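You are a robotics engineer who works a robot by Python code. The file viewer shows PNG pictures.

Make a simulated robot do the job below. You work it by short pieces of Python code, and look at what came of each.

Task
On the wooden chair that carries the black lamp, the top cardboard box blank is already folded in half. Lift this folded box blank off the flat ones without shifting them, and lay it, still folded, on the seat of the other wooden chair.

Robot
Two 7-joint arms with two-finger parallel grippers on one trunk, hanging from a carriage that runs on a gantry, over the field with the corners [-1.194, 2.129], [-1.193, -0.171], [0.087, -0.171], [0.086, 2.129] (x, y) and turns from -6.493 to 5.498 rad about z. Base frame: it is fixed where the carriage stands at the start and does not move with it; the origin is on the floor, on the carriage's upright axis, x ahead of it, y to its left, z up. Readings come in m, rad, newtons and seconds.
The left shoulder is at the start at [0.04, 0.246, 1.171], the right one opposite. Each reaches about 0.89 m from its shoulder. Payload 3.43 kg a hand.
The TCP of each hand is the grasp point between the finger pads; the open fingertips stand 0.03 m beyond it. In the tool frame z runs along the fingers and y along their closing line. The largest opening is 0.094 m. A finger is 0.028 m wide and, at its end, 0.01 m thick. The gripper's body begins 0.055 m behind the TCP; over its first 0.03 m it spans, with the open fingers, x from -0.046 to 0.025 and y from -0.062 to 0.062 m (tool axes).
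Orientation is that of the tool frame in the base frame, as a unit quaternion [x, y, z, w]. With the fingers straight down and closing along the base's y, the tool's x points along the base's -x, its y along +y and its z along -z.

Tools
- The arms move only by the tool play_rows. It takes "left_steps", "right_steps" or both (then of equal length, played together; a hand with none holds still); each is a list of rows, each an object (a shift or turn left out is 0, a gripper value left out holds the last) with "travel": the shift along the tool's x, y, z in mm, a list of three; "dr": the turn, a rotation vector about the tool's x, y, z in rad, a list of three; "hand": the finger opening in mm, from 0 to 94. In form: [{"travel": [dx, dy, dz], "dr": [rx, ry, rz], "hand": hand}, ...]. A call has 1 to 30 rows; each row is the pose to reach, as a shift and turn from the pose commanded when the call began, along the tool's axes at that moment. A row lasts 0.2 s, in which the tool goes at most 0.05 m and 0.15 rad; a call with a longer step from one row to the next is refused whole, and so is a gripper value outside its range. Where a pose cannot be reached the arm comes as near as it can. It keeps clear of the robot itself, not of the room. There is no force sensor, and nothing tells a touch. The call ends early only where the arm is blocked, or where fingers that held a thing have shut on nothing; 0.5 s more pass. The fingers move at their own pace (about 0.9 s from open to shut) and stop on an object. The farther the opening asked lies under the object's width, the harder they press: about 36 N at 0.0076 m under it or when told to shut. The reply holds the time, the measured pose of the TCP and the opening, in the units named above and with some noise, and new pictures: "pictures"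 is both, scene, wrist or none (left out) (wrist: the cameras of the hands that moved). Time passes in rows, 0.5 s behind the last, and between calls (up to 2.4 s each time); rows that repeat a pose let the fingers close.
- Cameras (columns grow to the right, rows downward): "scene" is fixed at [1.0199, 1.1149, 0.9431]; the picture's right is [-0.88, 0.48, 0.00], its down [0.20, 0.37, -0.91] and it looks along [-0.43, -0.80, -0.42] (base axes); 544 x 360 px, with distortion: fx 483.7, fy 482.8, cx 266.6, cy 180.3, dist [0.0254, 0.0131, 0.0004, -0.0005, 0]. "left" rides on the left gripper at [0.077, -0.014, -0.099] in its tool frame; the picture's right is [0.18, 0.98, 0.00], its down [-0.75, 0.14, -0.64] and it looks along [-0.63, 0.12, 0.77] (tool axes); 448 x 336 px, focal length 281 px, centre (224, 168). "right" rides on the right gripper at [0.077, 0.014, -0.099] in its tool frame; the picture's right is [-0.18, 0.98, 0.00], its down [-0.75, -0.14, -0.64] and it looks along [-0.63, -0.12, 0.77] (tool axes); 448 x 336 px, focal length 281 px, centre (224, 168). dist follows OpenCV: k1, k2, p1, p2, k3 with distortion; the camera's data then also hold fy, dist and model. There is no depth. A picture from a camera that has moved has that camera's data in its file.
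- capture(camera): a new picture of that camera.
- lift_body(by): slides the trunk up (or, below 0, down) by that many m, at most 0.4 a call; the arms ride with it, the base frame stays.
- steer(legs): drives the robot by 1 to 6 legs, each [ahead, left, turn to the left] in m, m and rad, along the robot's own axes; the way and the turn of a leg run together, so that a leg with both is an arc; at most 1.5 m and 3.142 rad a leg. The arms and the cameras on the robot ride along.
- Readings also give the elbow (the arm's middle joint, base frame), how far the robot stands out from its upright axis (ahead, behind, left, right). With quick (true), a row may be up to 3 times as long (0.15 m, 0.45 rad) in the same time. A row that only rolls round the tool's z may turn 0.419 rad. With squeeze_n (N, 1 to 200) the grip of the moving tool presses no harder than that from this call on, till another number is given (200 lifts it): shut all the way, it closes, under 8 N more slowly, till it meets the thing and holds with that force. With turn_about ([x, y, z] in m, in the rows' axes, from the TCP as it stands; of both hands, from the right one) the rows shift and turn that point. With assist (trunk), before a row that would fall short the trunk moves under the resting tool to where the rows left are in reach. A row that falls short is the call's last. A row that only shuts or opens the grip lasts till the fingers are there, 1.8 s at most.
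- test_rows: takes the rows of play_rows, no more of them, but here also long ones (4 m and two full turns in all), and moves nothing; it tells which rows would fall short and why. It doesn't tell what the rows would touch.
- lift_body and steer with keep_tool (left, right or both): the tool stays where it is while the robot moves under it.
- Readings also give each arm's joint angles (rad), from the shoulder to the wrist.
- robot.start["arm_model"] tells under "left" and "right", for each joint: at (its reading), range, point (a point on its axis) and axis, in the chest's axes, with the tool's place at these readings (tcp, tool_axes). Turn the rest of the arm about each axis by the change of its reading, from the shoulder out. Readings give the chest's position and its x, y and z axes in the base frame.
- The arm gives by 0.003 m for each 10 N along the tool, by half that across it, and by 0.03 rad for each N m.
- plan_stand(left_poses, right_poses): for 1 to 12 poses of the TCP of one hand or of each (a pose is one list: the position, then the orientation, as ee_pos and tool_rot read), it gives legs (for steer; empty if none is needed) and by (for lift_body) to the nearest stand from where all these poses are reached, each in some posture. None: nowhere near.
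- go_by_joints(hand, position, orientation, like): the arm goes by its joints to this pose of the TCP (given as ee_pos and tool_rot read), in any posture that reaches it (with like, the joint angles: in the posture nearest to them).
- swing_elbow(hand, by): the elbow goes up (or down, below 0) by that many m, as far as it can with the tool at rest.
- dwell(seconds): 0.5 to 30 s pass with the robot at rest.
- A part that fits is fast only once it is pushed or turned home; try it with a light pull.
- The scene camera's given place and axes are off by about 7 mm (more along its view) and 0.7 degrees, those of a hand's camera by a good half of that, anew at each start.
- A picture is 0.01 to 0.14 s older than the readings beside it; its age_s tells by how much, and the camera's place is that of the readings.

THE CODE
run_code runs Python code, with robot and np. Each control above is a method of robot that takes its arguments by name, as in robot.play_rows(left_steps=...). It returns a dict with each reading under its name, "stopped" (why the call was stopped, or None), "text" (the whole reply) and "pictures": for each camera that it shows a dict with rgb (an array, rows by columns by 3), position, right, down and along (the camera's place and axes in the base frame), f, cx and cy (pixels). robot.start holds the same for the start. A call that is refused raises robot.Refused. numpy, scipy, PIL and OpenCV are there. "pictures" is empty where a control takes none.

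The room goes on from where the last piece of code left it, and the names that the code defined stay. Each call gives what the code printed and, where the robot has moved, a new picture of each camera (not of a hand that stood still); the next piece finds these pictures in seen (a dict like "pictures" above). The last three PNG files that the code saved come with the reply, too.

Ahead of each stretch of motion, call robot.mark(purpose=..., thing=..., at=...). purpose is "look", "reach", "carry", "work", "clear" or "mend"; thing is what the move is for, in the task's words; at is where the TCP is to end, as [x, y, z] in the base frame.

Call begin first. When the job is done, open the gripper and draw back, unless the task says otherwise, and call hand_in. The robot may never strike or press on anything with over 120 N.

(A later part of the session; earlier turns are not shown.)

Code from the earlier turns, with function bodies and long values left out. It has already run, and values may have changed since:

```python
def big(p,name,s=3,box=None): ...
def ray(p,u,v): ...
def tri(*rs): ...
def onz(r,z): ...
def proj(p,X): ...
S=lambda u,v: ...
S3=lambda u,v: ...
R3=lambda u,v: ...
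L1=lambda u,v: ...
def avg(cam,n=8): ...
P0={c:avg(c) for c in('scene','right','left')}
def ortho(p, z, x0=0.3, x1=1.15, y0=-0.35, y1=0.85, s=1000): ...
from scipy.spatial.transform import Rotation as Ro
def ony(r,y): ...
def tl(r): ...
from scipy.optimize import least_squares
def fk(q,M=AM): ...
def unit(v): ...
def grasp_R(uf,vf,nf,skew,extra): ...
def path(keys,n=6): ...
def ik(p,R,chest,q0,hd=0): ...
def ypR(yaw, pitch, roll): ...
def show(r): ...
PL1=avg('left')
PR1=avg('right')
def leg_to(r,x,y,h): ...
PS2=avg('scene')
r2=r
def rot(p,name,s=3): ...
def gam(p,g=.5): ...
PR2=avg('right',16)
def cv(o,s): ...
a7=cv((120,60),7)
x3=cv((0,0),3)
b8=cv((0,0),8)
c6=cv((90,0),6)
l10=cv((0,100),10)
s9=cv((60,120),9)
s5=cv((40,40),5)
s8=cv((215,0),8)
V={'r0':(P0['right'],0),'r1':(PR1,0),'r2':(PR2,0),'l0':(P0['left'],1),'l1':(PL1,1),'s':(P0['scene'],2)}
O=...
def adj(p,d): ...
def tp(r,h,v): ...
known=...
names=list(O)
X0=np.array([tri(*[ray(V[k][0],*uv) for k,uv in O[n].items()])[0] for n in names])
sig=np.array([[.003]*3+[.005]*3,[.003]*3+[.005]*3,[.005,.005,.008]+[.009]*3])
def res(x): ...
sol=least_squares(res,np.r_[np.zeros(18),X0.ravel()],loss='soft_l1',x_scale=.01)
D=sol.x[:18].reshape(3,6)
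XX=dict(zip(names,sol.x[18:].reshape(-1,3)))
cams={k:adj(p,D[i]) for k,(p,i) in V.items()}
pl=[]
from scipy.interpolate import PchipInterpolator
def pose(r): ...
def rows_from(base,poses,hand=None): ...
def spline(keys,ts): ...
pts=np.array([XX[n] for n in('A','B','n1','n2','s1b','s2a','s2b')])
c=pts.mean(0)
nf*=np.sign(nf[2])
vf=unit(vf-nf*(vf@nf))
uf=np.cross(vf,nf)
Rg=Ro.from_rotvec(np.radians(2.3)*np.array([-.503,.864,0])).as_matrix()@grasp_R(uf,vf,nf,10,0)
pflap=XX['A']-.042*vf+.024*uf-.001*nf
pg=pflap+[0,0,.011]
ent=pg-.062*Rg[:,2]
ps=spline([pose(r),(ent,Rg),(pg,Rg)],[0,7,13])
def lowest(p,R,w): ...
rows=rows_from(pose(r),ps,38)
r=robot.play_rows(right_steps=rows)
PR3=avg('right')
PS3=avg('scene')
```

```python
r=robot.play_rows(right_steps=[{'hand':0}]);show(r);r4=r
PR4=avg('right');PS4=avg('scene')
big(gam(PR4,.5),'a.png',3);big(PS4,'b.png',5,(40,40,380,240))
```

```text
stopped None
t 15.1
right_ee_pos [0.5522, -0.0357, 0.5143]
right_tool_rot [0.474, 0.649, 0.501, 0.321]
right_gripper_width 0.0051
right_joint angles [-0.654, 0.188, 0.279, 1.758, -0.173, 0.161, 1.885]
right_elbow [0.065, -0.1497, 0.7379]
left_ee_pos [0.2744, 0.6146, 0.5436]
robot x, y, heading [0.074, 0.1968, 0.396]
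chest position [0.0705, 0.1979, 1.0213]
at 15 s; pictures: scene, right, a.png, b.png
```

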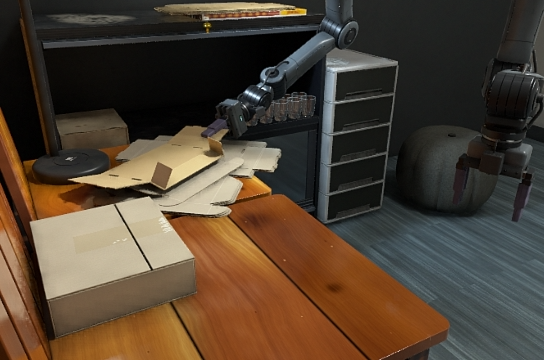

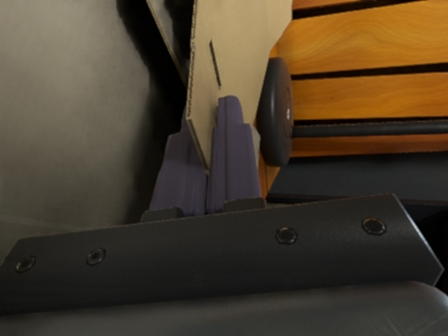

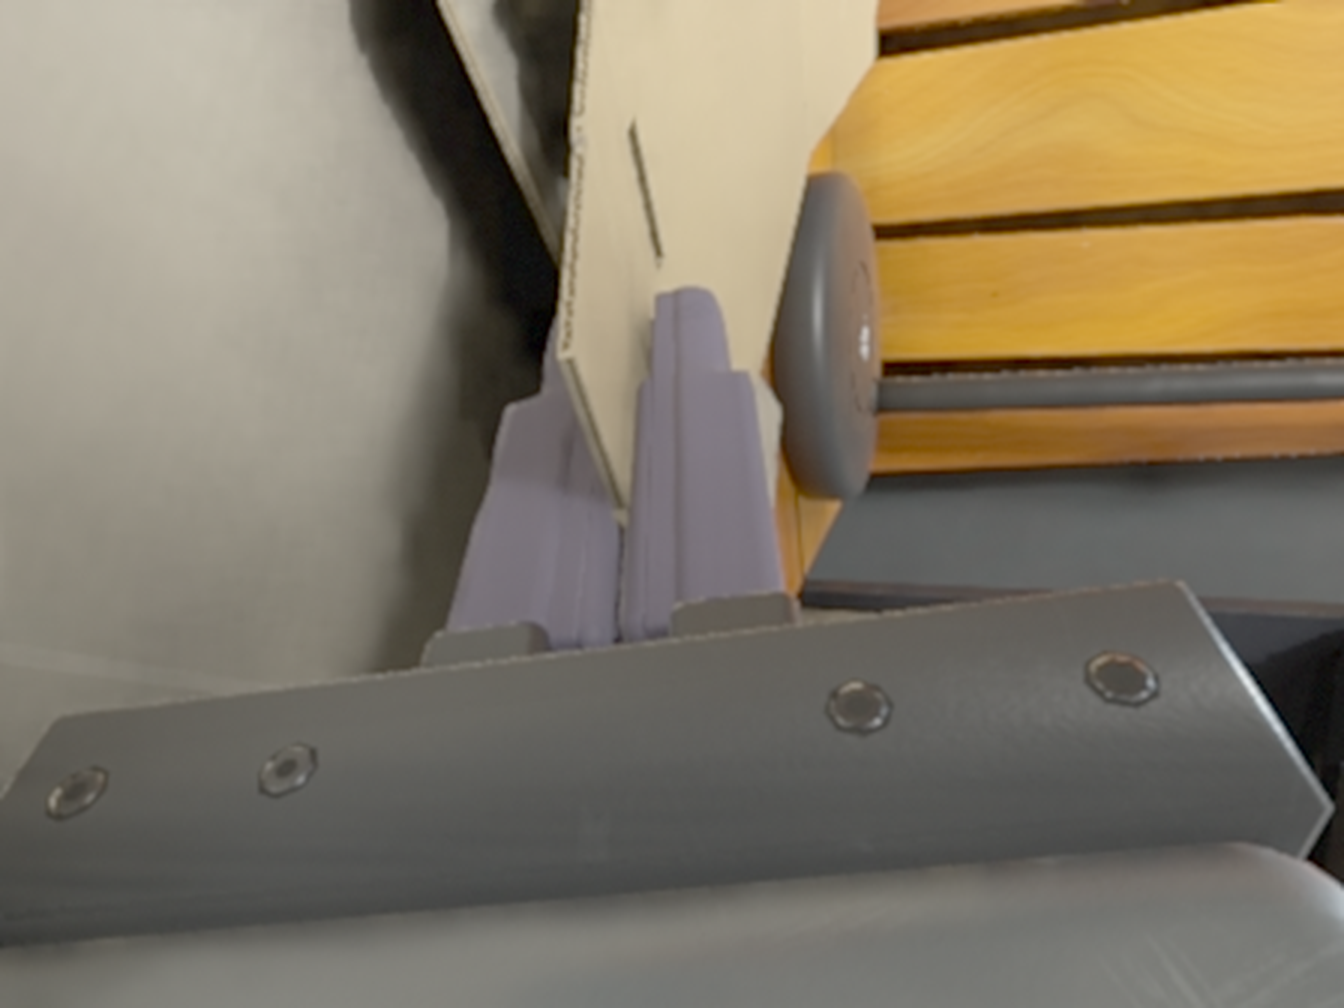

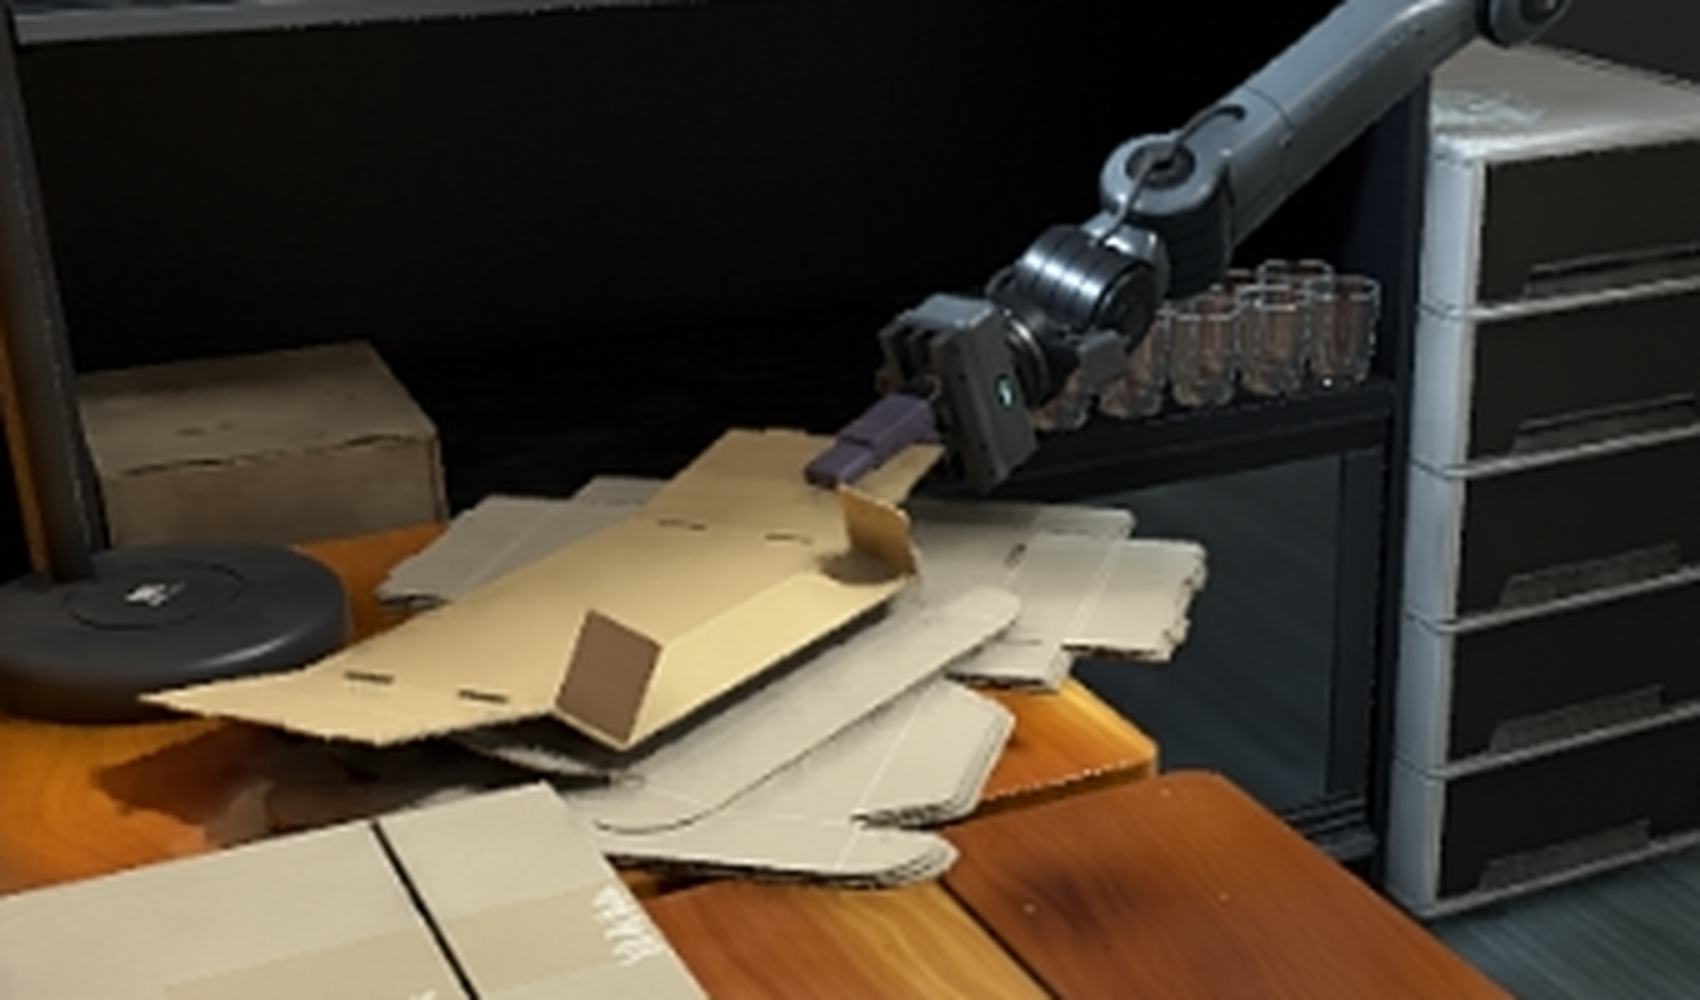

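```python
pG,RG=pose(r4)
pl_=pG+[.003,.015,.095]
robot.mark(purpose='carry',thing='folded box blank',at=[float(v) for v in pl_])
r=robot.play_rows(right_steps=rows_from(pose(r),spline([(pG,RG),(pG+[0,0,.035],RG),(pl_,RG)],[0,3,7])));show(r);r5=r
PR5=avg('right');PS5=avg('scene')
big(gam(PR5,.5),'a.png',3);big(PS5,'b.png',5,(40,40,380,240))
```

```text
stopped None
t 17.1
right_ee_pos [0.5535, -0.0172, 0.6086]
right_tool_rot [0.473, 0.648, 0.503, 0.323]
right_gripper_width 0.0051
right_joint angles [-0.75, 0.19, 0.325, 2.084, -0.18, -0.056, 1.962]
right_elbow [0.0458, -0.1593, 0.7578]
left_ee_pos [0.2743, 0.6146, 0.5436]
robot x, y, heading [0.074, 0.1968, 0.396]
chest position [0.0704, 0.1979, 1.0213]
at 17 s; pictures: scene, right, a.png, b.png
```

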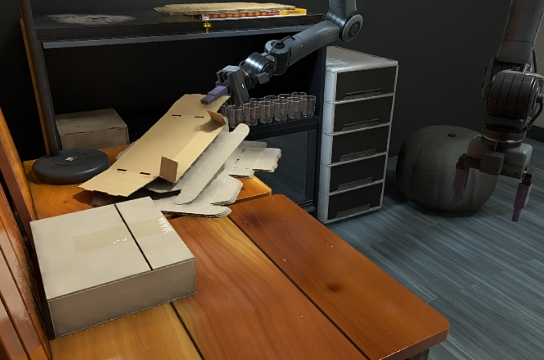

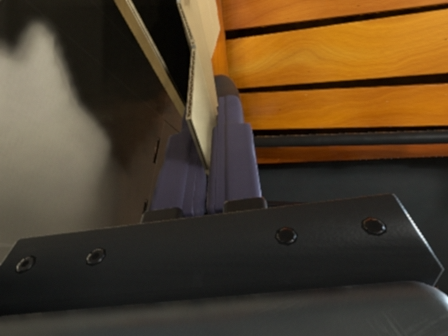

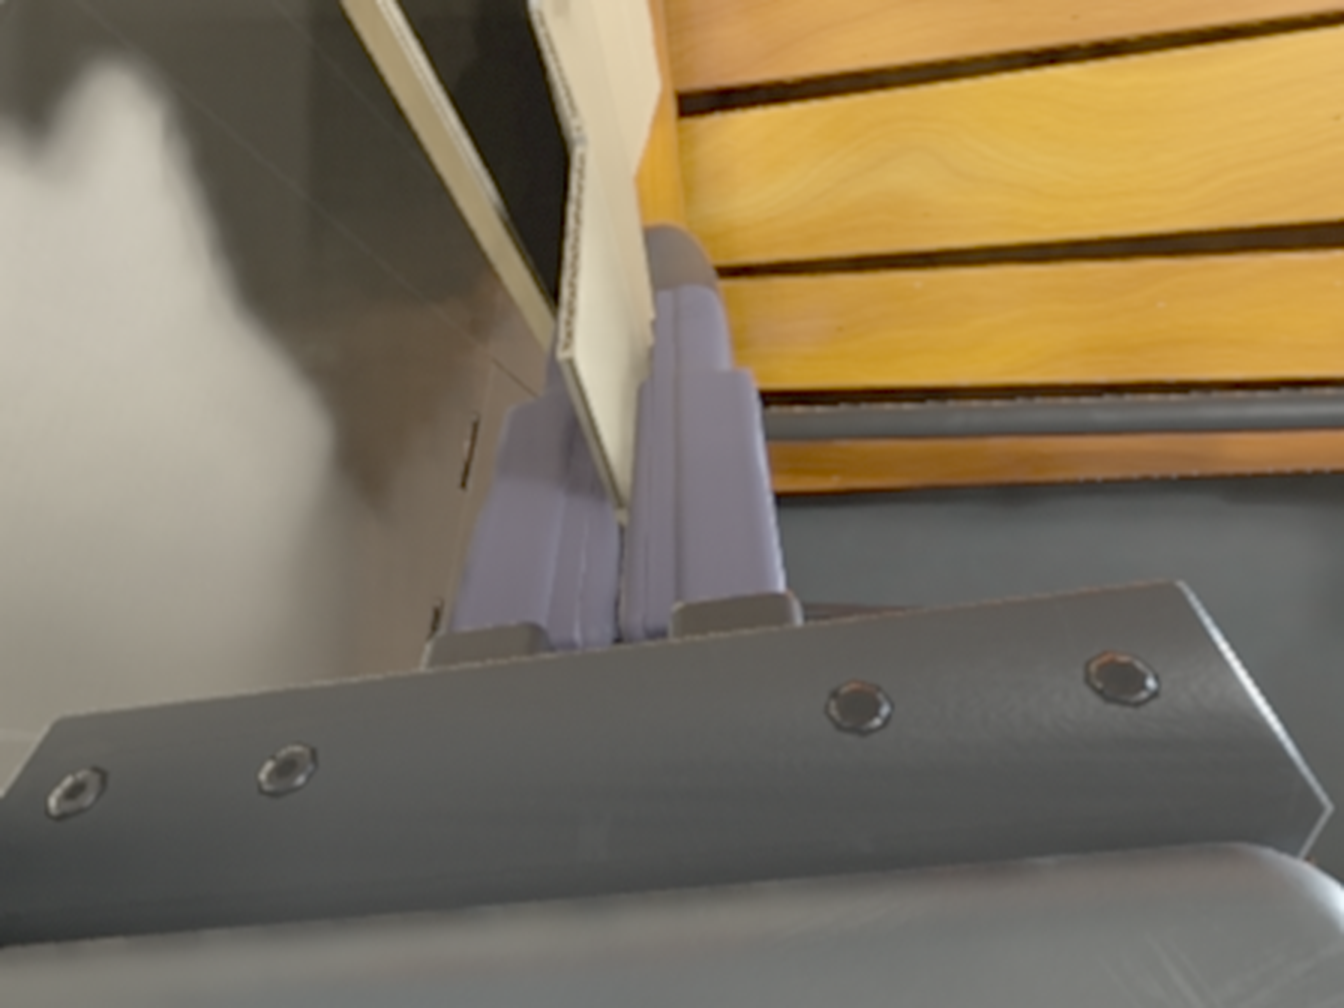

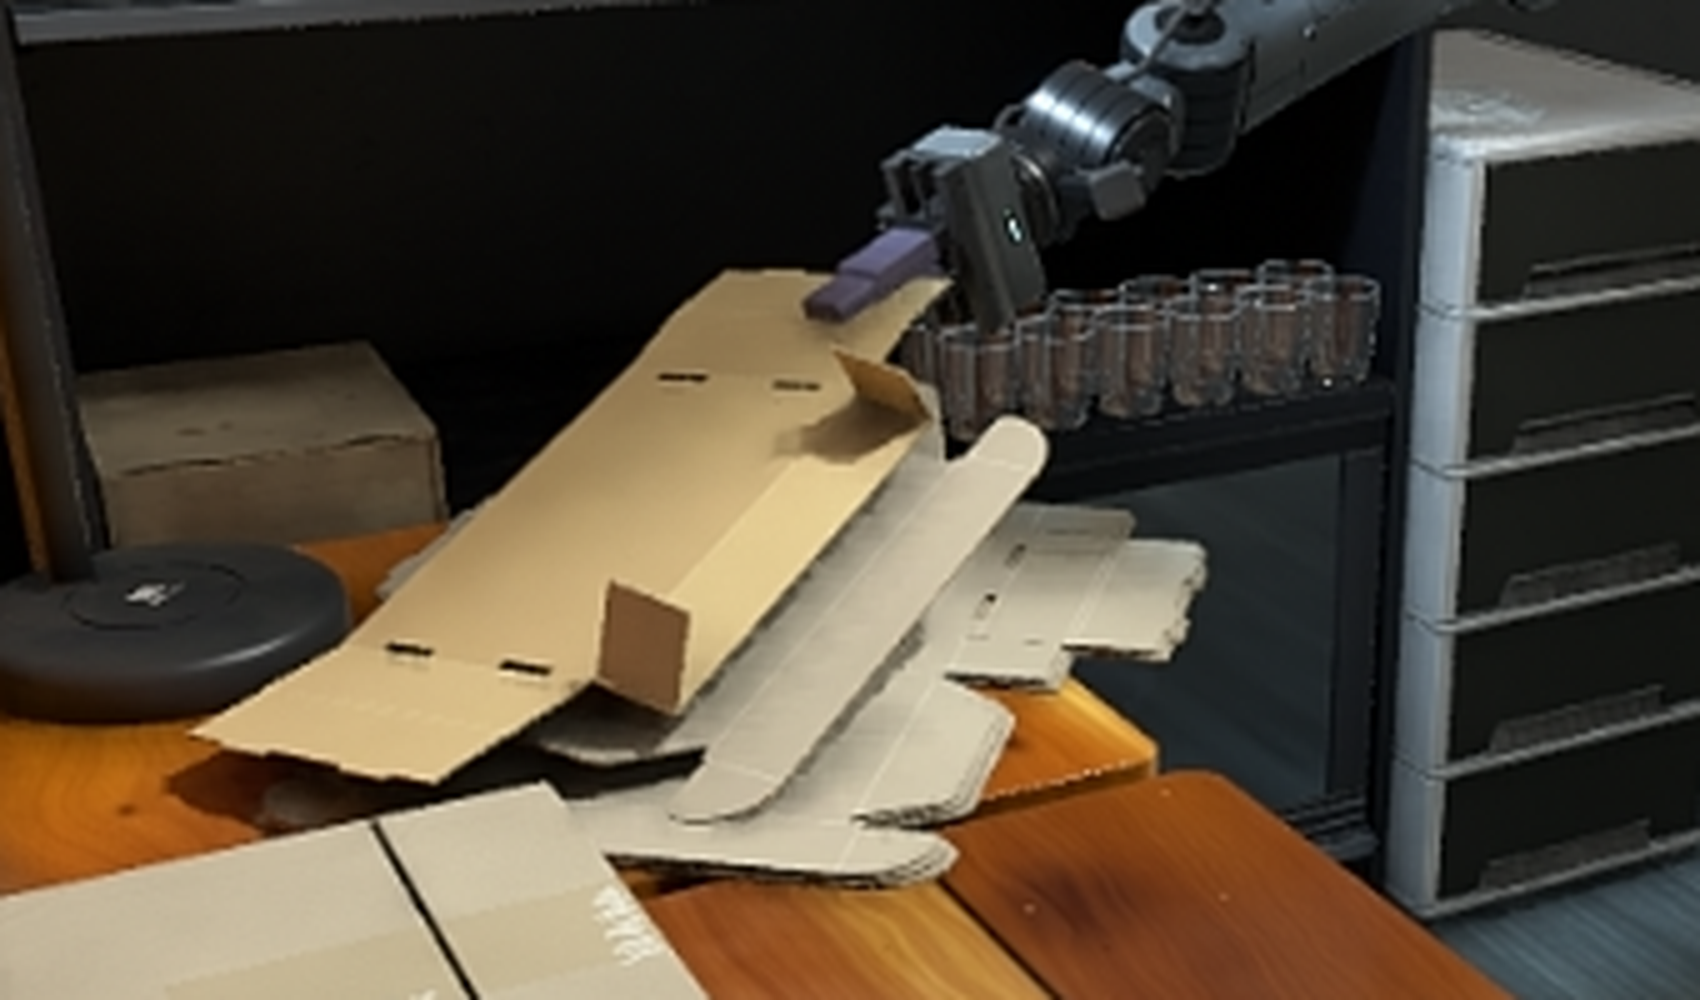

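```python
U=unit([.864,.503,0]);Vv=np.cross([0,0,1],U);Z=np.array([0,0,1.]);Bm=np.c_[U,Vv,Z]
sc=cams['s']
def onplane(r,p,n): o,d=r;return o+d*((p-o)@n)/(d@n)
nb=unit(Z-.106*Vv);pb=XX['s2a']
M={}
for n,uv in{'fs1':(697,536),'fs2':(487,499),'froot1':(815,565),'froot2':(372,482),'ns1':(1252,267),'ns2':(1052,244)}.items(): M[n]=onplane(ray(sc,*s9(*uv)),pb,nb)
M['fA']=onplane(ray(sc,*s9(510,612)),XX['A'],Vv);M['fB']=onplane(ray(sc,*s9(72,526)),XX['B'],Vv)
M['ffw']=onz(ray(sc,*s9(945,634)),XX['fw'][2])
M['ftab1']=onz(ray(sc,*s9(892,381)),XX['tabt'][2]);M['ntab1']=XX['tabt']
for n,uv in{'ear1':(885,762),'ear2':(980,777),'ear3':(1140,725)}.items(): M[n]=onz(ray(sc,*s9(*uv)),.4695)
for n,uv in{'near1':(822,190),'near2':(880,168),'near3':(925,203),'near4':(850,255)}.items(): M[n]=onz(ray(cams['r0'],*x3(*uv)),.4705)
for n in M: print(n,M[n]@Bm)
def fitpose(obs,x0=None):
    c0=M['ns1']
    def T(x,X): return Ro.from_rotvec(x[3:]).apply(X-c0)+c0+x[:3]
    s=least_squares(lambda x:np.concatenate([proj(sc,T(x,M[n]))[0]-uv for n,uv in obs.items()]),np.zeros(6) if x0 is None else x0)
    return (lambda X:T(s.x,X)),s
T,s=fitpose({'fs1':s5(526,667),'fs2':s5(409,650),'ns1':s5(797,385),'ns2':s5(683,377),'fA':s5(437,783),'fB':s5(192,735),'ffw':s5(675,714),'ftab1':s5(612,582),'ntab1':s5(836,349)})
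print(s.x,np.abs(s.fun).max(),Ro.from_matrix(Ro.from_rotvec(s.x[3:]).as_matrix()@Bm).as_euler('ZYX',degrees=True))
for n in M: print(n,T(M[n]))
```

```text
fs1 [ 0.7462 -0.3034  0.4881]
fs2 [ 0.7453 -0.379   0.4801]
froot1 [ 0.7509 -0.2592  0.4928]
froot2 [ 0.7465 -0.4205  0.4757]
ns1 [ 0.5275 -0.3016  0.4883]
ns2 [ 0.5276 -0.3769  0.4803]
fA [ 0.8387 -0.2657  0.5145]
fB [ 0.8402 -0.4139  0.5011]
ffw [ 0.7437 -0.2256  0.4796]
ftab1 [ 0.7246 -0.2537  0.5331]
ntab1 [ 0.5521 -0.2502  0.5331]
ear1 [ 0.7873 -0.2061  0.4695]
ear2 [ 0.7815 -0.1823  0.4695]
ear3 [ 0.7418 -0.1677  0.4695]
near1 [ 0.4942 -0.2016  0.4705]
near2 [ 0.5026 -0.1772  0.4705]
near3 [ 0.5287 -0.1702  0.4705]
near4 [ 0.5274 -0.2086  0.4705]
[-0.0002  0.017   0.093  -0.1716  0.3055  0.0316] 0.6066984492022556 [32.1504 20.0628  0.6568]
fs1 [0.7822 0.1295 0.5061]
fs2 [0.819  0.0636 0.4981]
froot1 [0.7639 0.1702 0.5093]
froot2 [0.8407 0.0281 0.493 ]
ns1 [0.6074 0.0218 0.5813]
ns2 [ 0.6449 -0.0434  0.573 ]
fA [0.8436 0.2123 0.4996]
fB [0.9192 0.085  0.4848]
ffw [0.7366 0.1928 0.4998]
ftab1 [0.7521 0.1687 0.5563]
ntab1 [0.6131 0.0854 0.6155]
ear1 [0.7579 0.2294 0.4756]
ear2 [0.7408 0.2468 0.4778]
ear3 [0.7014 0.2392 0.4916]
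near1 [0.5227 0.0869 0.5771]
near2 [0.5166 0.1118 0.5745]
near3 [0.5336 0.1308 0.5656]
near4 [0.5528 0.0976 0.5657]
at 17 s; pictures: none, as the robot has not moved
```

```python
p5,R5=pose(r)
pl2=p5+[.012,.035,.115];R6=Ro.from_rotvec(-np.radians(10)*Vv).as_matrix()@R5
robot.mark(purpose='carry',thing='folded box blank',at=[float(v) for v in pl2])
r=robot.play_rows(right_steps=rows_from(pose(r),spline([(p5,R5),(pl2,R6)],[0,8])));show(r);r6=r
PR6=avg('right');PS6=avg('scene')
big(gam(PR6,.5),'a.png',3);big(PS6,'b.png',5,(40,0,380,240))
```

```text
stopped None
t 19.2
right_ee_pos [0.5661, 0.0166, 0.7236]
right_tool_rot [0.444, 0.601, 0.564, 0.35]
right_gripper_width 0.0051
right_joint angles [-0.731, 0.159, 0.342, 2.325, -0.173, -0.143, 2.005]
right_elbow [0.0451, -0.1479, 0.7574]
left_ee_pos [0.2742, 0.6148, 0.5436]
robot x, y, heading [0.074, 0.1968, 0.396]
chest position [0.0703, 0.1981, 1.0213]
at 19 s; pictures: scene, right, a.png, b.png
```

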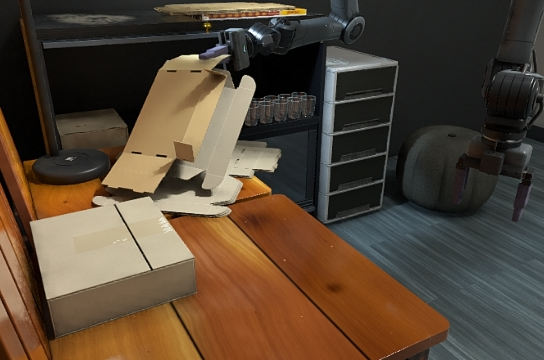

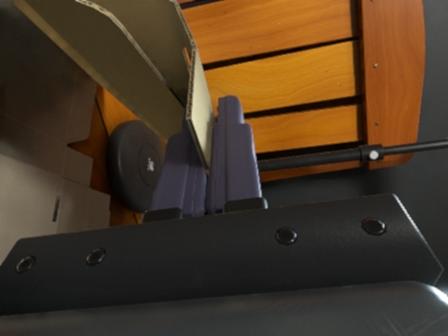

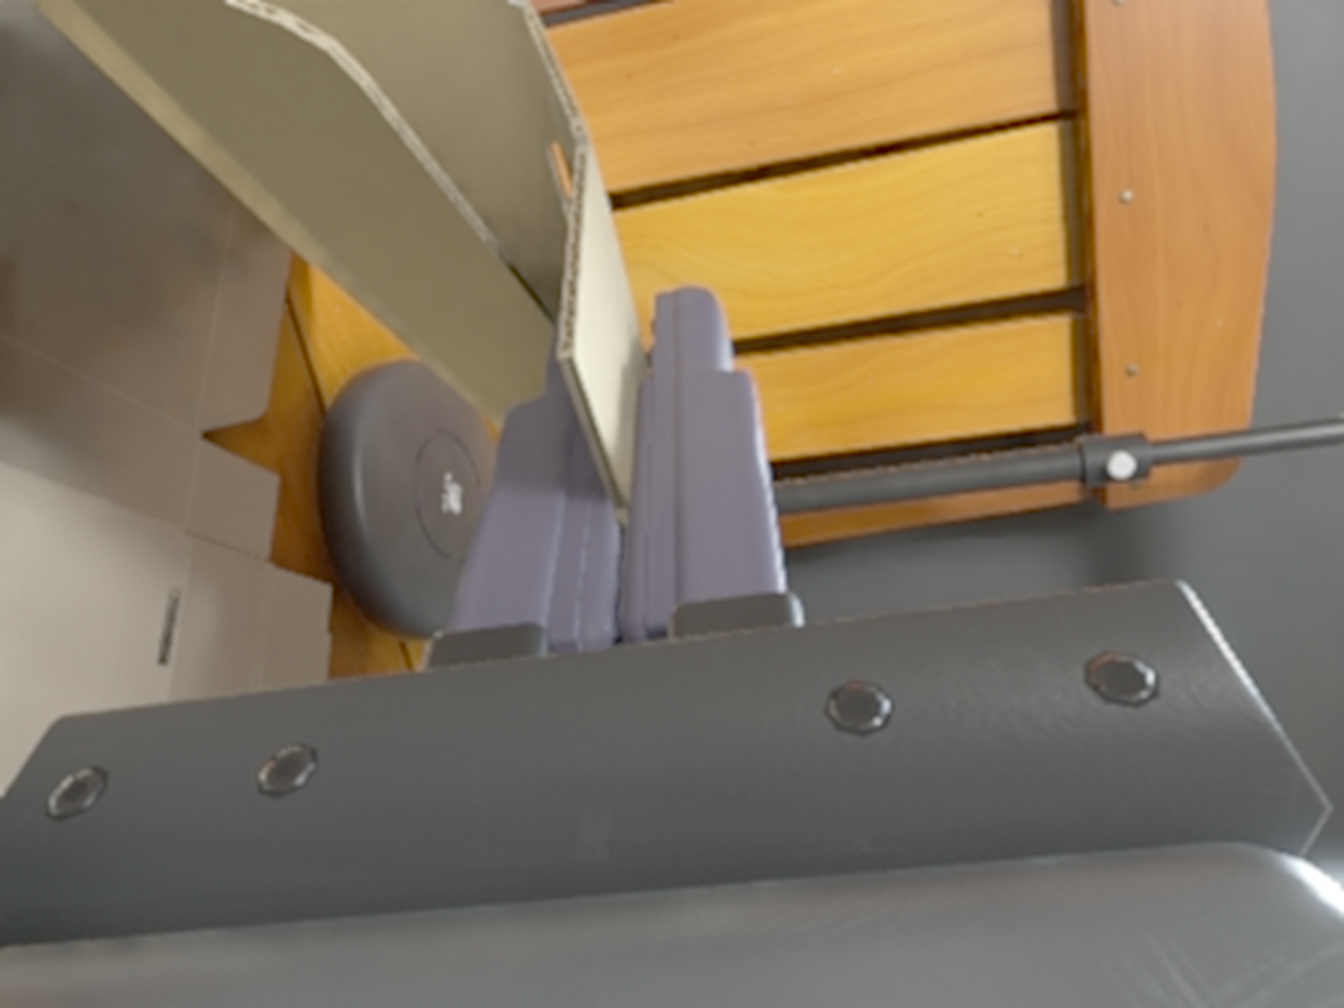

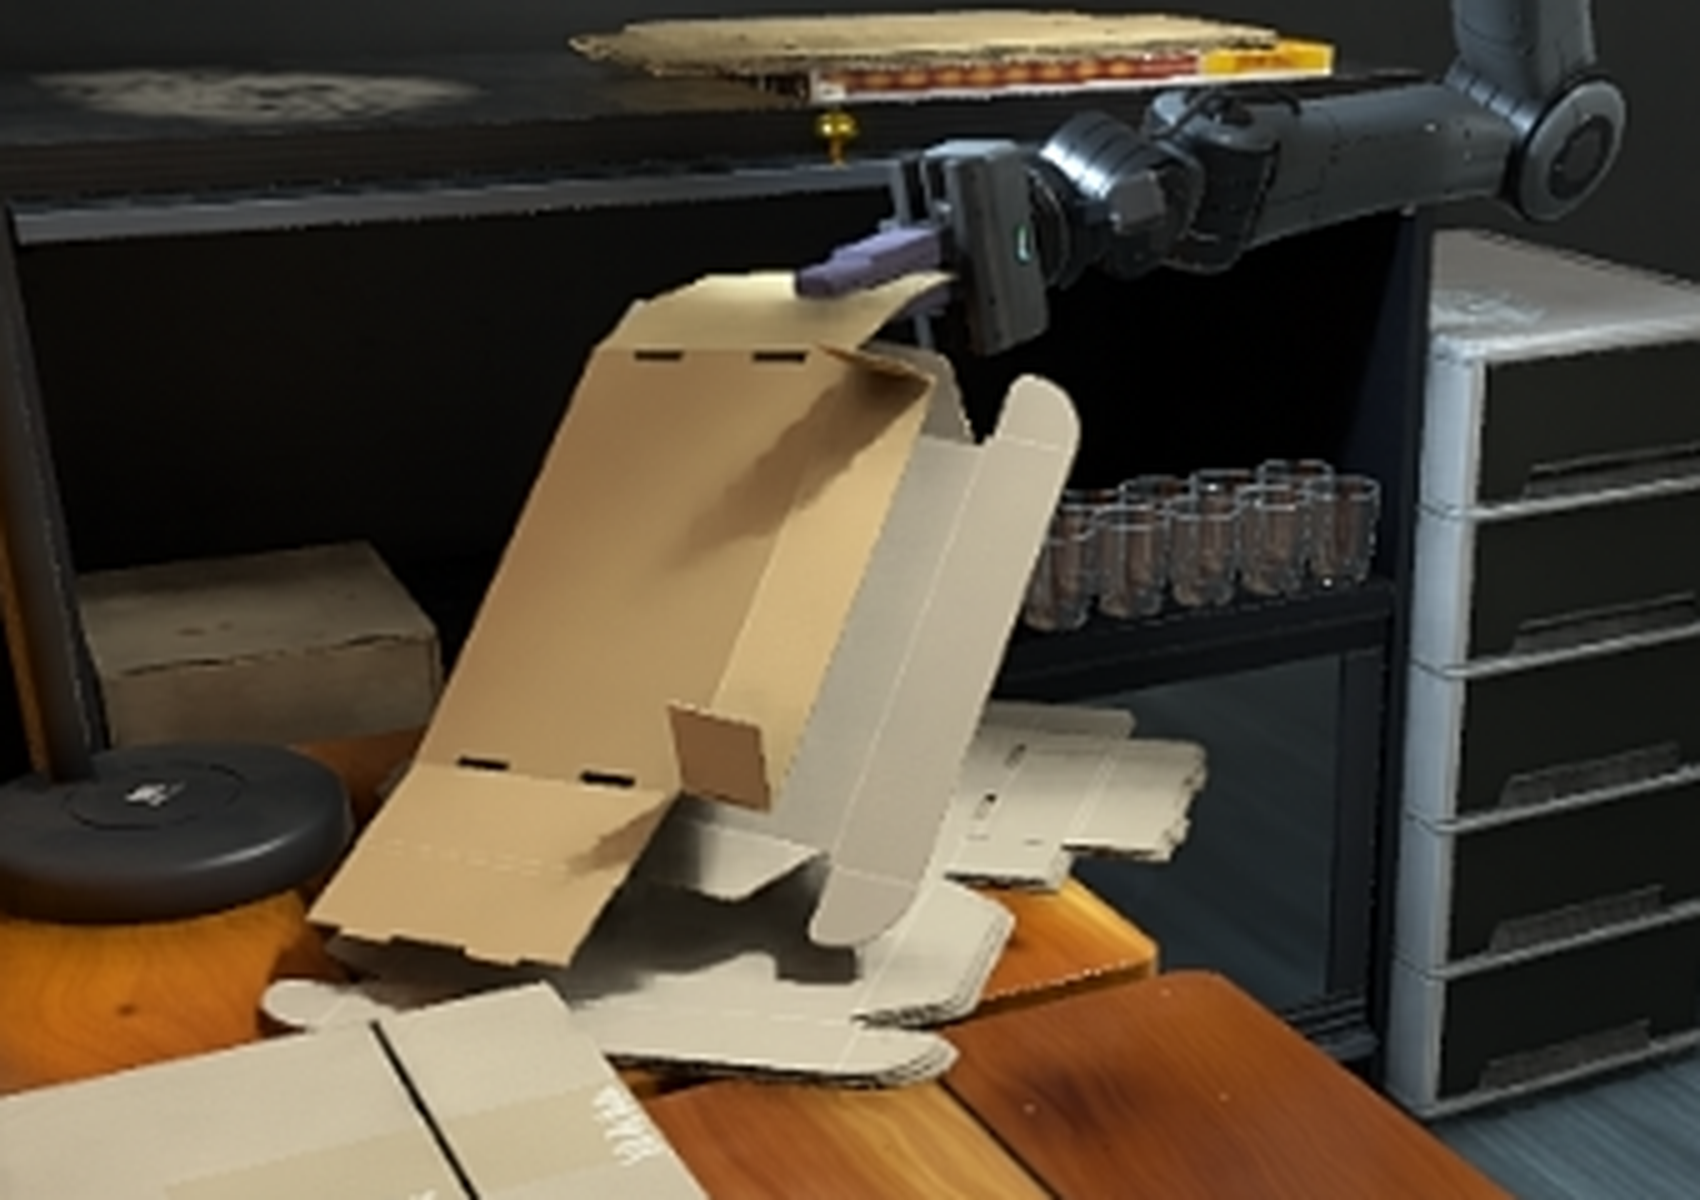

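```python
t5=cv((40,0),5)
T6,s=fitpose({'fs1':t5(608,779),'fs2':t5(483,764),'ns1':t5(780,357),'ns2':t5(659,356),'fA':t5(568,967),'fB':t5(309,920),'ffw':t5(771,810),'ftab1':t5(669,705),'ntab1':t5(817,347)})
print(s.x,np.abs(s.fun).max(),Ro.from_matrix(Ro.from_rotvec(s.x[3:]).as_matrix()@Bm).as_euler('ZYX',degrees=True))
for n in M: print(n,T6(M[n]))
hp=Bm@[.6,-.418,.473]
def opened(X,a): return Ro.from_rotvec(-a*U).apply(X-hp)+hp
s2_=least_squares(lambda a:np.concatenate([proj(sc,T6(opened(M[n],a[0])))[0]-t5(*uv) for n,uv in{'near3':(1076,451),'near4':(986,441),'ear3':(921,883)}.items()]),[0.])
print('fold opened by',np.degrees(s2_.x),s2_.fun,T6(opened(M['ear1'],s2_.x[0])))
for z in(.455,.46):
    print(z,'seat',[onz(ray(sc,*x3(*p)),z) for p in[(860,590),(1340,955),(1320,1000),(1145,1075),(700,612)]])
    print('box',[onz(ray(sc,*x3(*p)),z) for p in[(590,878),(165,1015)]])
b0=onz(ray(sc,*x3(590,878)),.458);bt=ony(ray(sc,*x3(583,773)),b0[1]);print(bt,onz(ray(sc,*x3(447,590)),bt[2]))
print('stack ear',[onz(ray(sc,*t5(*p)),.46) for p in[(957,1060),(930,1080),(880,1087),(750,1075)]])
print('seat z',tri(ray(sc,*x3(690,648)),ray(cams['r0'],*x3(1298,372))),tri(ray(cams['l0'],*x3(562,452)),ray(cams['l1'],*x3(112,349)),ray(cams['r0'],*x3(1315,75))))
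```

```text
[ 0.0154  0.0554  0.2152 -0.395   0.6722  0.092 ] 0.878529807458662 [36.7922 44.5977  2.5134]
fs1 [0.7487 0.1518 0.5497]
fs2 [0.7867 0.0865 0.5423]
froot1 [0.7287 0.1918 0.5511]
froot2 [0.8087 0.0513 0.537 ]
ns1 [0.623  0.0602 0.7035]
ns2 [ 0.6615 -0.0045  0.6954]
fA [0.7953 0.2323 0.5047]
fB [0.8733 0.1065 0.4895]
ffw [0.6976 0.2112 0.5479]
ftab1 [0.7343 0.2006 0.5985]
ntab1 [0.634  0.1299 0.7197]
ear1 [0.7053 0.2418 0.5107]
ear2 [0.6884 0.2589 0.5155]
ear3 [0.6573 0.2538 0.5439]
near1 [0.5361 0.1209 0.7174]
near2 [0.527  0.1445 0.7122]
near3 [0.5378 0.1614 0.6941]
near4 [0.5591 0.1293 0.6938]
fold opened by [10.0343] [-0.4164  0.5795  2.2932 -0.861   1.8855 -1.836 ] [0.6859 0.2245 0.4843]
0.455 seat [array([0.5127, 0.2892, 0.455 ]), array([0.5105, 0.7469, 0.455 ]), array([0.5434, 0.7649, 0.455 ]), array([0.6485, 0.7621, 0.455 ]), array([0.6331, 0.2646, 0.455 ])]
box [array([0.8149, 0.5138, 0.455 ]), array([1.0246, 0.5134, 0.455 ])]
0.46 seat [array([0.5179, 0.2977, 0.46  ]), array([0.5157, 0.7507, 0.46  ]), array([0.5483, 0.7685, 0.46  ]), array([0.6523, 0.7657, 0.46  ]), array([0.6371, 0.2734, 0.46  ])]
box [array([0.817, 0.52 , 0.46 ]), array([1.0245, 0.5196, 0.46  ])]
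[0.8161 0.5175 0.524 ] [0.817  0.2808 0.524 ]
stack ear [array([0.656 , 0.3041, 0.46  ]), array([0.673 , 0.3144, 0.46  ]), array([0.6933, 0.3101, 0.46  ]), array([0.7362, 0.2753, 0.46  ])]
seat z (array([0.6687, 0.3154, 0.4604]), [0.003961729609180726, 0.003961729609180676]) (array([0.5239, 0.2807, 0.4592]), [0.0029476817277286444, 0.0022237122947482515, 0.001530502330740707])
at 19 s; pictures: none, as the robot has not moved
```

```python
p6,R6=pose(r)
low=('ear1','ear2','ear3','near1','near2','near3','near4')
H={n:R6.T@(T6(opened(M[n],s2_.x[0]) if n in low else M[n])-p6) for n in M}
F={n:M[n]-pG*[1,1,0] for n in M};F['foldn']=Bm@[.49,-.421,.47]-pG*[1,1,0];F['foldm']=Bm@[.62,-.421,.47]-pG*[1,1,0];F['A']=XX['A']-pG*[1,1,0];F['B']=XX['B']-pG*[1,1,0]
Rz=lambda a:Ro.from_euler('z',a,degrees=True).as_matrix()
YAW=55;pf=np.array([.668,.368,.514]);U2=Rz(YAW)@U;V2=Rz(YAW)@Vv
for n in F: print(n,Rz(YAW)@F[n]+pf*[1,1,0])
ptd=pf+.085*U2;ptd[2]=.715
Rf=Ro.from_rotvec(np.radians(2)*V2).as_matrix()@Rz(YAW)@RG
ps=spline([(p6,R6),(np.array([.583,.10,.765]),Rz(14)@R6),(np.array([.625,.27,.765]),Rz(40)@R6),(ptd,Rz(YAW)@R6)],[0,6,12,20])
for p,R in ps: print(p,'fB',p+R@H['fB'],'fA',p+R@H['fA'],'ear',p+R@H['ear1'])
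rows=rows_from(pose(r),ps)
print(robot.test_rows(right_steps=rows+rows_from(pose(r),[(pf,Rf),(pf-.08*Rf[:,2],Rf)]))['text'])
ch=np.array(r['chest position']);q=np.array(r['right_joint angles'])
for p,R in ps+path([ps[-1],(pf,Rf)]): q,e,pts=ik(p,R,ch,q,.398)
print(q,e)
```

```text
fs1 [0.6868 0.6544 0.4881]
fs2 [0.7619 0.6471 0.4801]
froot1 [0.6431 0.6627 0.4928]
froot2 [0.8035 0.6449 0.4757]
ns1 [0.6666 0.4366 0.4883]
ns2 [0.7416 0.4304 0.4803]
fA [0.6569 0.7497 0.5145]
fB [0.8047 0.7389 0.5011]
ffw [0.609  0.6584 0.4796]
ftab1 [0.6354 0.637  0.5331]
ntab1 [0.6175 0.4654 0.5331]
ear1 [0.5932 0.7035 0.4695]
ear2 [0.569  0.6997 0.4695]
ear3 [0.5511 0.6613 0.4695]
near1 [0.5642 0.4117 0.4705]
near2 [0.5406 0.4222 0.4705]
near3 [0.5358 0.4488 0.4705]
near4 [0.574  0.4442 0.4705]
foldn [0.7825 0.3892 0.47  ]
foldm [0.7934 0.5188 0.47  ]
A [0.6234 0.3502 0.5142]
B [0.771  0.338  0.4985]
[0.5668 0.0202 0.7267] fB [0.873  0.1134 0.4926] fA [0.7936 0.2384 0.5078] ear [0.6843 0.2294 0.4874]
[0.5687 0.0299 0.7343] fB [0.872  0.132  0.5002] fA [0.7891 0.2546 0.5155] ear [0.6801 0.2424 0.4951]
[0.5715 0.0443 0.7443] fB [0.8702 0.1592 0.5102] fA [0.7822 0.2782 0.5254] ear [0.6738 0.2614 0.505 ]
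[0.575  0.0618 0.7543] fB [0.8674 0.1919 0.5202] fA [0.7734 0.3062 0.5354] ear [0.666  0.2838 0.515 ]
[0.579  0.0809 0.7619] fB [0.8637 0.227  0.5278] fA [0.7634 0.3359 0.5431] ear [0.6574 0.3076 0.5227]
[0.583 0.1   0.765] fB [0.8593 0.2616 0.5309] fA [0.7532 0.3648 0.5461] ear [0.6489 0.3307 0.5257]
[0.588 0.122 0.765] fB [0.8534 0.3009 0.5309] fA [0.7409 0.3971 0.5461] ear [0.639  0.3565 0.5257]
[0.5945 0.1494 0.765 ] fB [0.8447 0.3489 0.5309] fA [0.7249 0.4358 0.5461] ear [0.6267 0.3871 0.5257]
[0.602  0.1799 0.765 ] fB [0.8338 0.4006 0.5309] fA [0.7069 0.4767 0.5461] ear [0.6132 0.4196 0.5257]
[0.61   0.2116 0.765 ] fB [0.8218 0.4515 0.5309] fA [0.6888 0.5163 0.5461] ear [0.6004 0.4514 0.5257]
[0.6178 0.2423 0.765 ] fB [0.8106 0.4978 0.5309] fA [0.673  0.5522 0.5461] ear [0.5899 0.4806 0.5257]
[0.625 0.27  0.765] fB [0.8025 0.5363 0.5309] fA [0.6619 0.5826 0.5461] ear [0.5831 0.5063 0.5257]
[0.6322 0.2973 0.7629] fB [0.797  0.5717 0.5287] fA [0.6544 0.6113 0.544 ] ear [0.5793 0.5313 0.5236]
[0.6403 0.3271 0.7572] fB [0.7922 0.6088 0.5231] fA [0.6479 0.6418 0.5383] ear [0.5766 0.5585 0.5179]
[0.6486 0.3576 0.7492] fB [0.788  0.6457 0.5151] fA [0.6423 0.6723 0.5303] ear [0.5748 0.5859 0.5099]
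[0.6567 0.3868 0.74  ] fB [0.7844 0.6802 0.5059] fA [0.6378 0.7009 0.5211] ear [0.5738 0.6119 0.5007]
[0.6639 0.4128 0.7308] fB [0.7815 0.7104 0.4967] fA [0.6343 0.7261 0.512 ] ear [0.5733 0.6349 0.4916]
[0.6698 0.4337 0.7228] fB [0.7794 0.7344 0.4887] fA [0.6318 0.7461 0.504 ] ear [0.5733 0.6534 0.4835]
[0.6737 0.4476 0.7171] fB [0.7781 0.7502 0.483 ] fA [0.6303 0.7594 0.4983] ear [0.5734 0.6656 0.4779]
[0.6751 0.4527 0.715 ] fB [0.7776 0.7559 0.4809] fA [0.6298 0.7642 0.4961] ear [0.5735 0.6701 0.4757]
every row is in reach
[ 0.4365  0.0354  0.0615  0.7518 -0.9322 -0.1071  1.3087] 3.333641375871879e-05
at 19 s; pictures: scene
```

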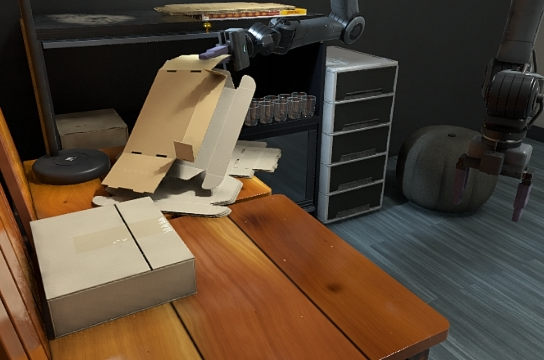

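```python
ptd=pf+.085*U2;ptd[2]=.735
ps=spline([(p6,R6),(np.array([.583,.10,.797]),Rz(14)@R6),(np.array([.622,.27,.797]),Rz(41)@R6),(ptd,Rz(YAW)@R6)],[0,6,12,20])
rows=rows_from(pose(r),ps);t=robot.test_rows(right_steps=rows)['text'];print(t)
if 'every row' in t:
    robot.mark(purpose='carry',thing='folded box blank',at=[float(v) for v in ptd])
    r=robot.play_rows(right_steps=rows);show(r);r7=r
    PR7=avg('right');PS7=avg('scene');big(PS7,'b.png',4,(0,0,460,360))
```

```text
every row is in reach
stopped stopped in row 7 (right hand): the arm was blocked; the commanded pose is now the measured one
t 21.7
right_ee_pos [0.5806, 0.0852, 0.7923]
right_tool_rot [0.386, 0.64, 0.598, 0.291]
right_gripper_width 0.0051
right_joint angles [-0.569, 0.255, 0.356, 2.438, -0.394, -0.326, 2.175]
right_elbow [0.1018, -0.1596, 0.7308]
left_ee_pos [0.2758, 0.6176, 0.5427]
robot x, y, heading [0.0744, 0.1969, 0.398]
chest position [0.0713, 0.2008, 1.0201]
at 22 s; pictures: scene, right, b.png
```

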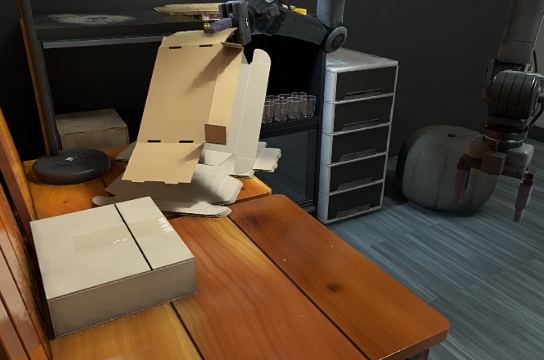

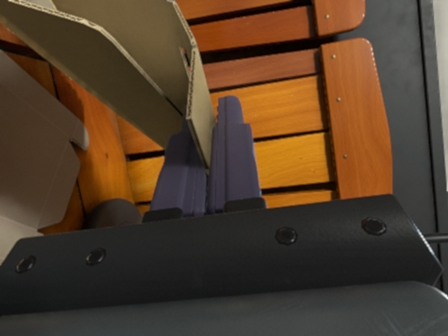

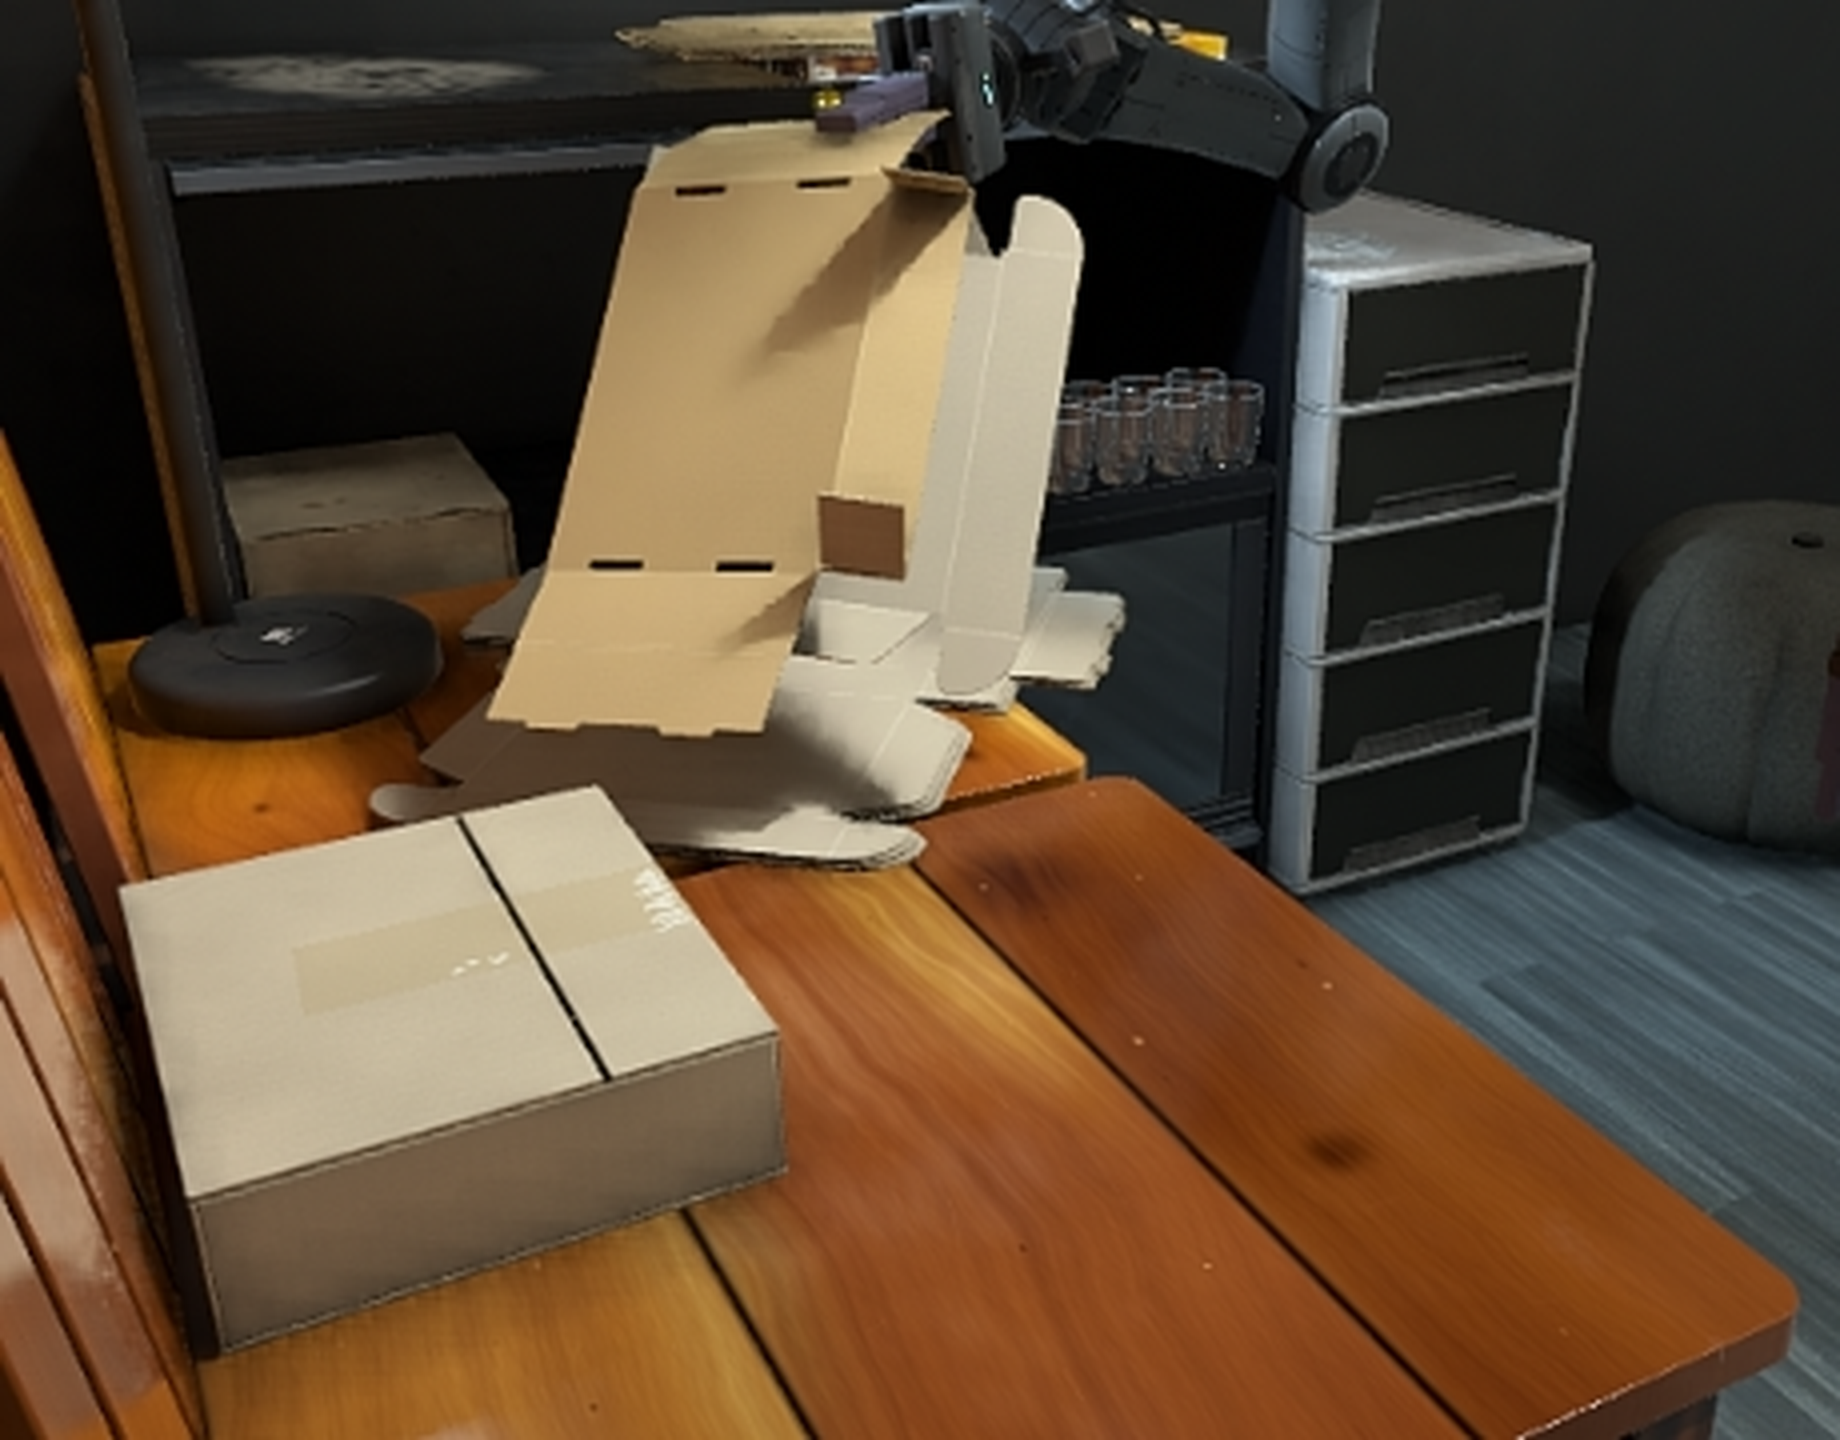

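```python
print(r['text'])
x4=cv((0,0),4)
T7,s=fitpose({'fs1':x4(745,566),'fs2':x4(616,565),'ns1':x4(824,183),'ns2':x4(700,190),'fA':x4(765,732),'fB':x4(488,719),'ffw':x4(904,580),'ftab1':x4(819,494),'ntab1':x4(883,170)},s.x)
print(np.abs(s.fun).max(),Ro.from_matrix(Ro.from_rotvec(s.x[3:]).as_matrix()@Bm).as_euler('ZYX',degrees=True),[T7(M[n]) for n in('fA','fB')])
p7,R7=pose(r);print([p7+R7@H[n] for n in('fA','fB','ear1')])
d=np.abs(PS7['rgb']/PS7['rgb'][250:].mean()-PS2['rgb']/PS2['rgb'][250:].mean()).mean(2)
big({'rgb':np.clip(d*600,0,255)},'a.png',3)
im=np.hstack([gam(p,.5)['rgb'][0:140,270:380] for p in(P0['scene'],PS2,PS7)]);big({'rgb':im},'b.png',5)
```

```text
t: 21.7
left_ee_pos: [0.2758, 0.6176, 0.5427]
left_tool_rot: [-0.198, 0.98, 0.001, 0.001]
left_gripper_width: 0.0939
left_joint angles: [-0.199, -0.108, 0.267, 2.014, -0.222, -1.799, -0.066]
left_elbow: [-0.0109, 0.4045, 0.6801]
right_ee_pos: [0.5806, 0.0852, 0.7923]
right_tool_rot: [0.386, 0.64, 0.598, 0.291]
right_gripper_width: 0.0051
right_joint angles: [-0.569, 0.255, 0.356, 2.438, -0.394, -0.326, 2.175]
right_elbow: [0.1018, -0.1596, 0.7308]
right joints allow a turn about the tool's z of: [0.873, -5.236]
trunk travel left (down, up): [-0.253, 0.528]
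robot x, y, heading: [0.0744, 0.1969, 0.398]
stands out: [0.458, 0.179, 0.368, 0.422]
chest position: [0.0713, 0.2008, 1.0201]
chest axes: [[0.9211, 0.3893, 0.001], [-0.3893, 0.9211, 0.0013], [-0.0004, -0.0016, 1.0]]
stopped in row 7 (right hand): the arm was blocked; the commanded pose is now the measured one
1.0268474938253576 [49.6508 47.8766  3.6348] [array([0.7509, 0.3376, 0.5613]), array([0.8526, 0.2303, 0.5449])]
[array([0.7629, 0.3431, 0.575 ]), array([0.8637, 0.2349, 0.5585]), array([0.657 , 0.3144, 0.5547])]
at 22 s; pictures: a.png, b.png
```

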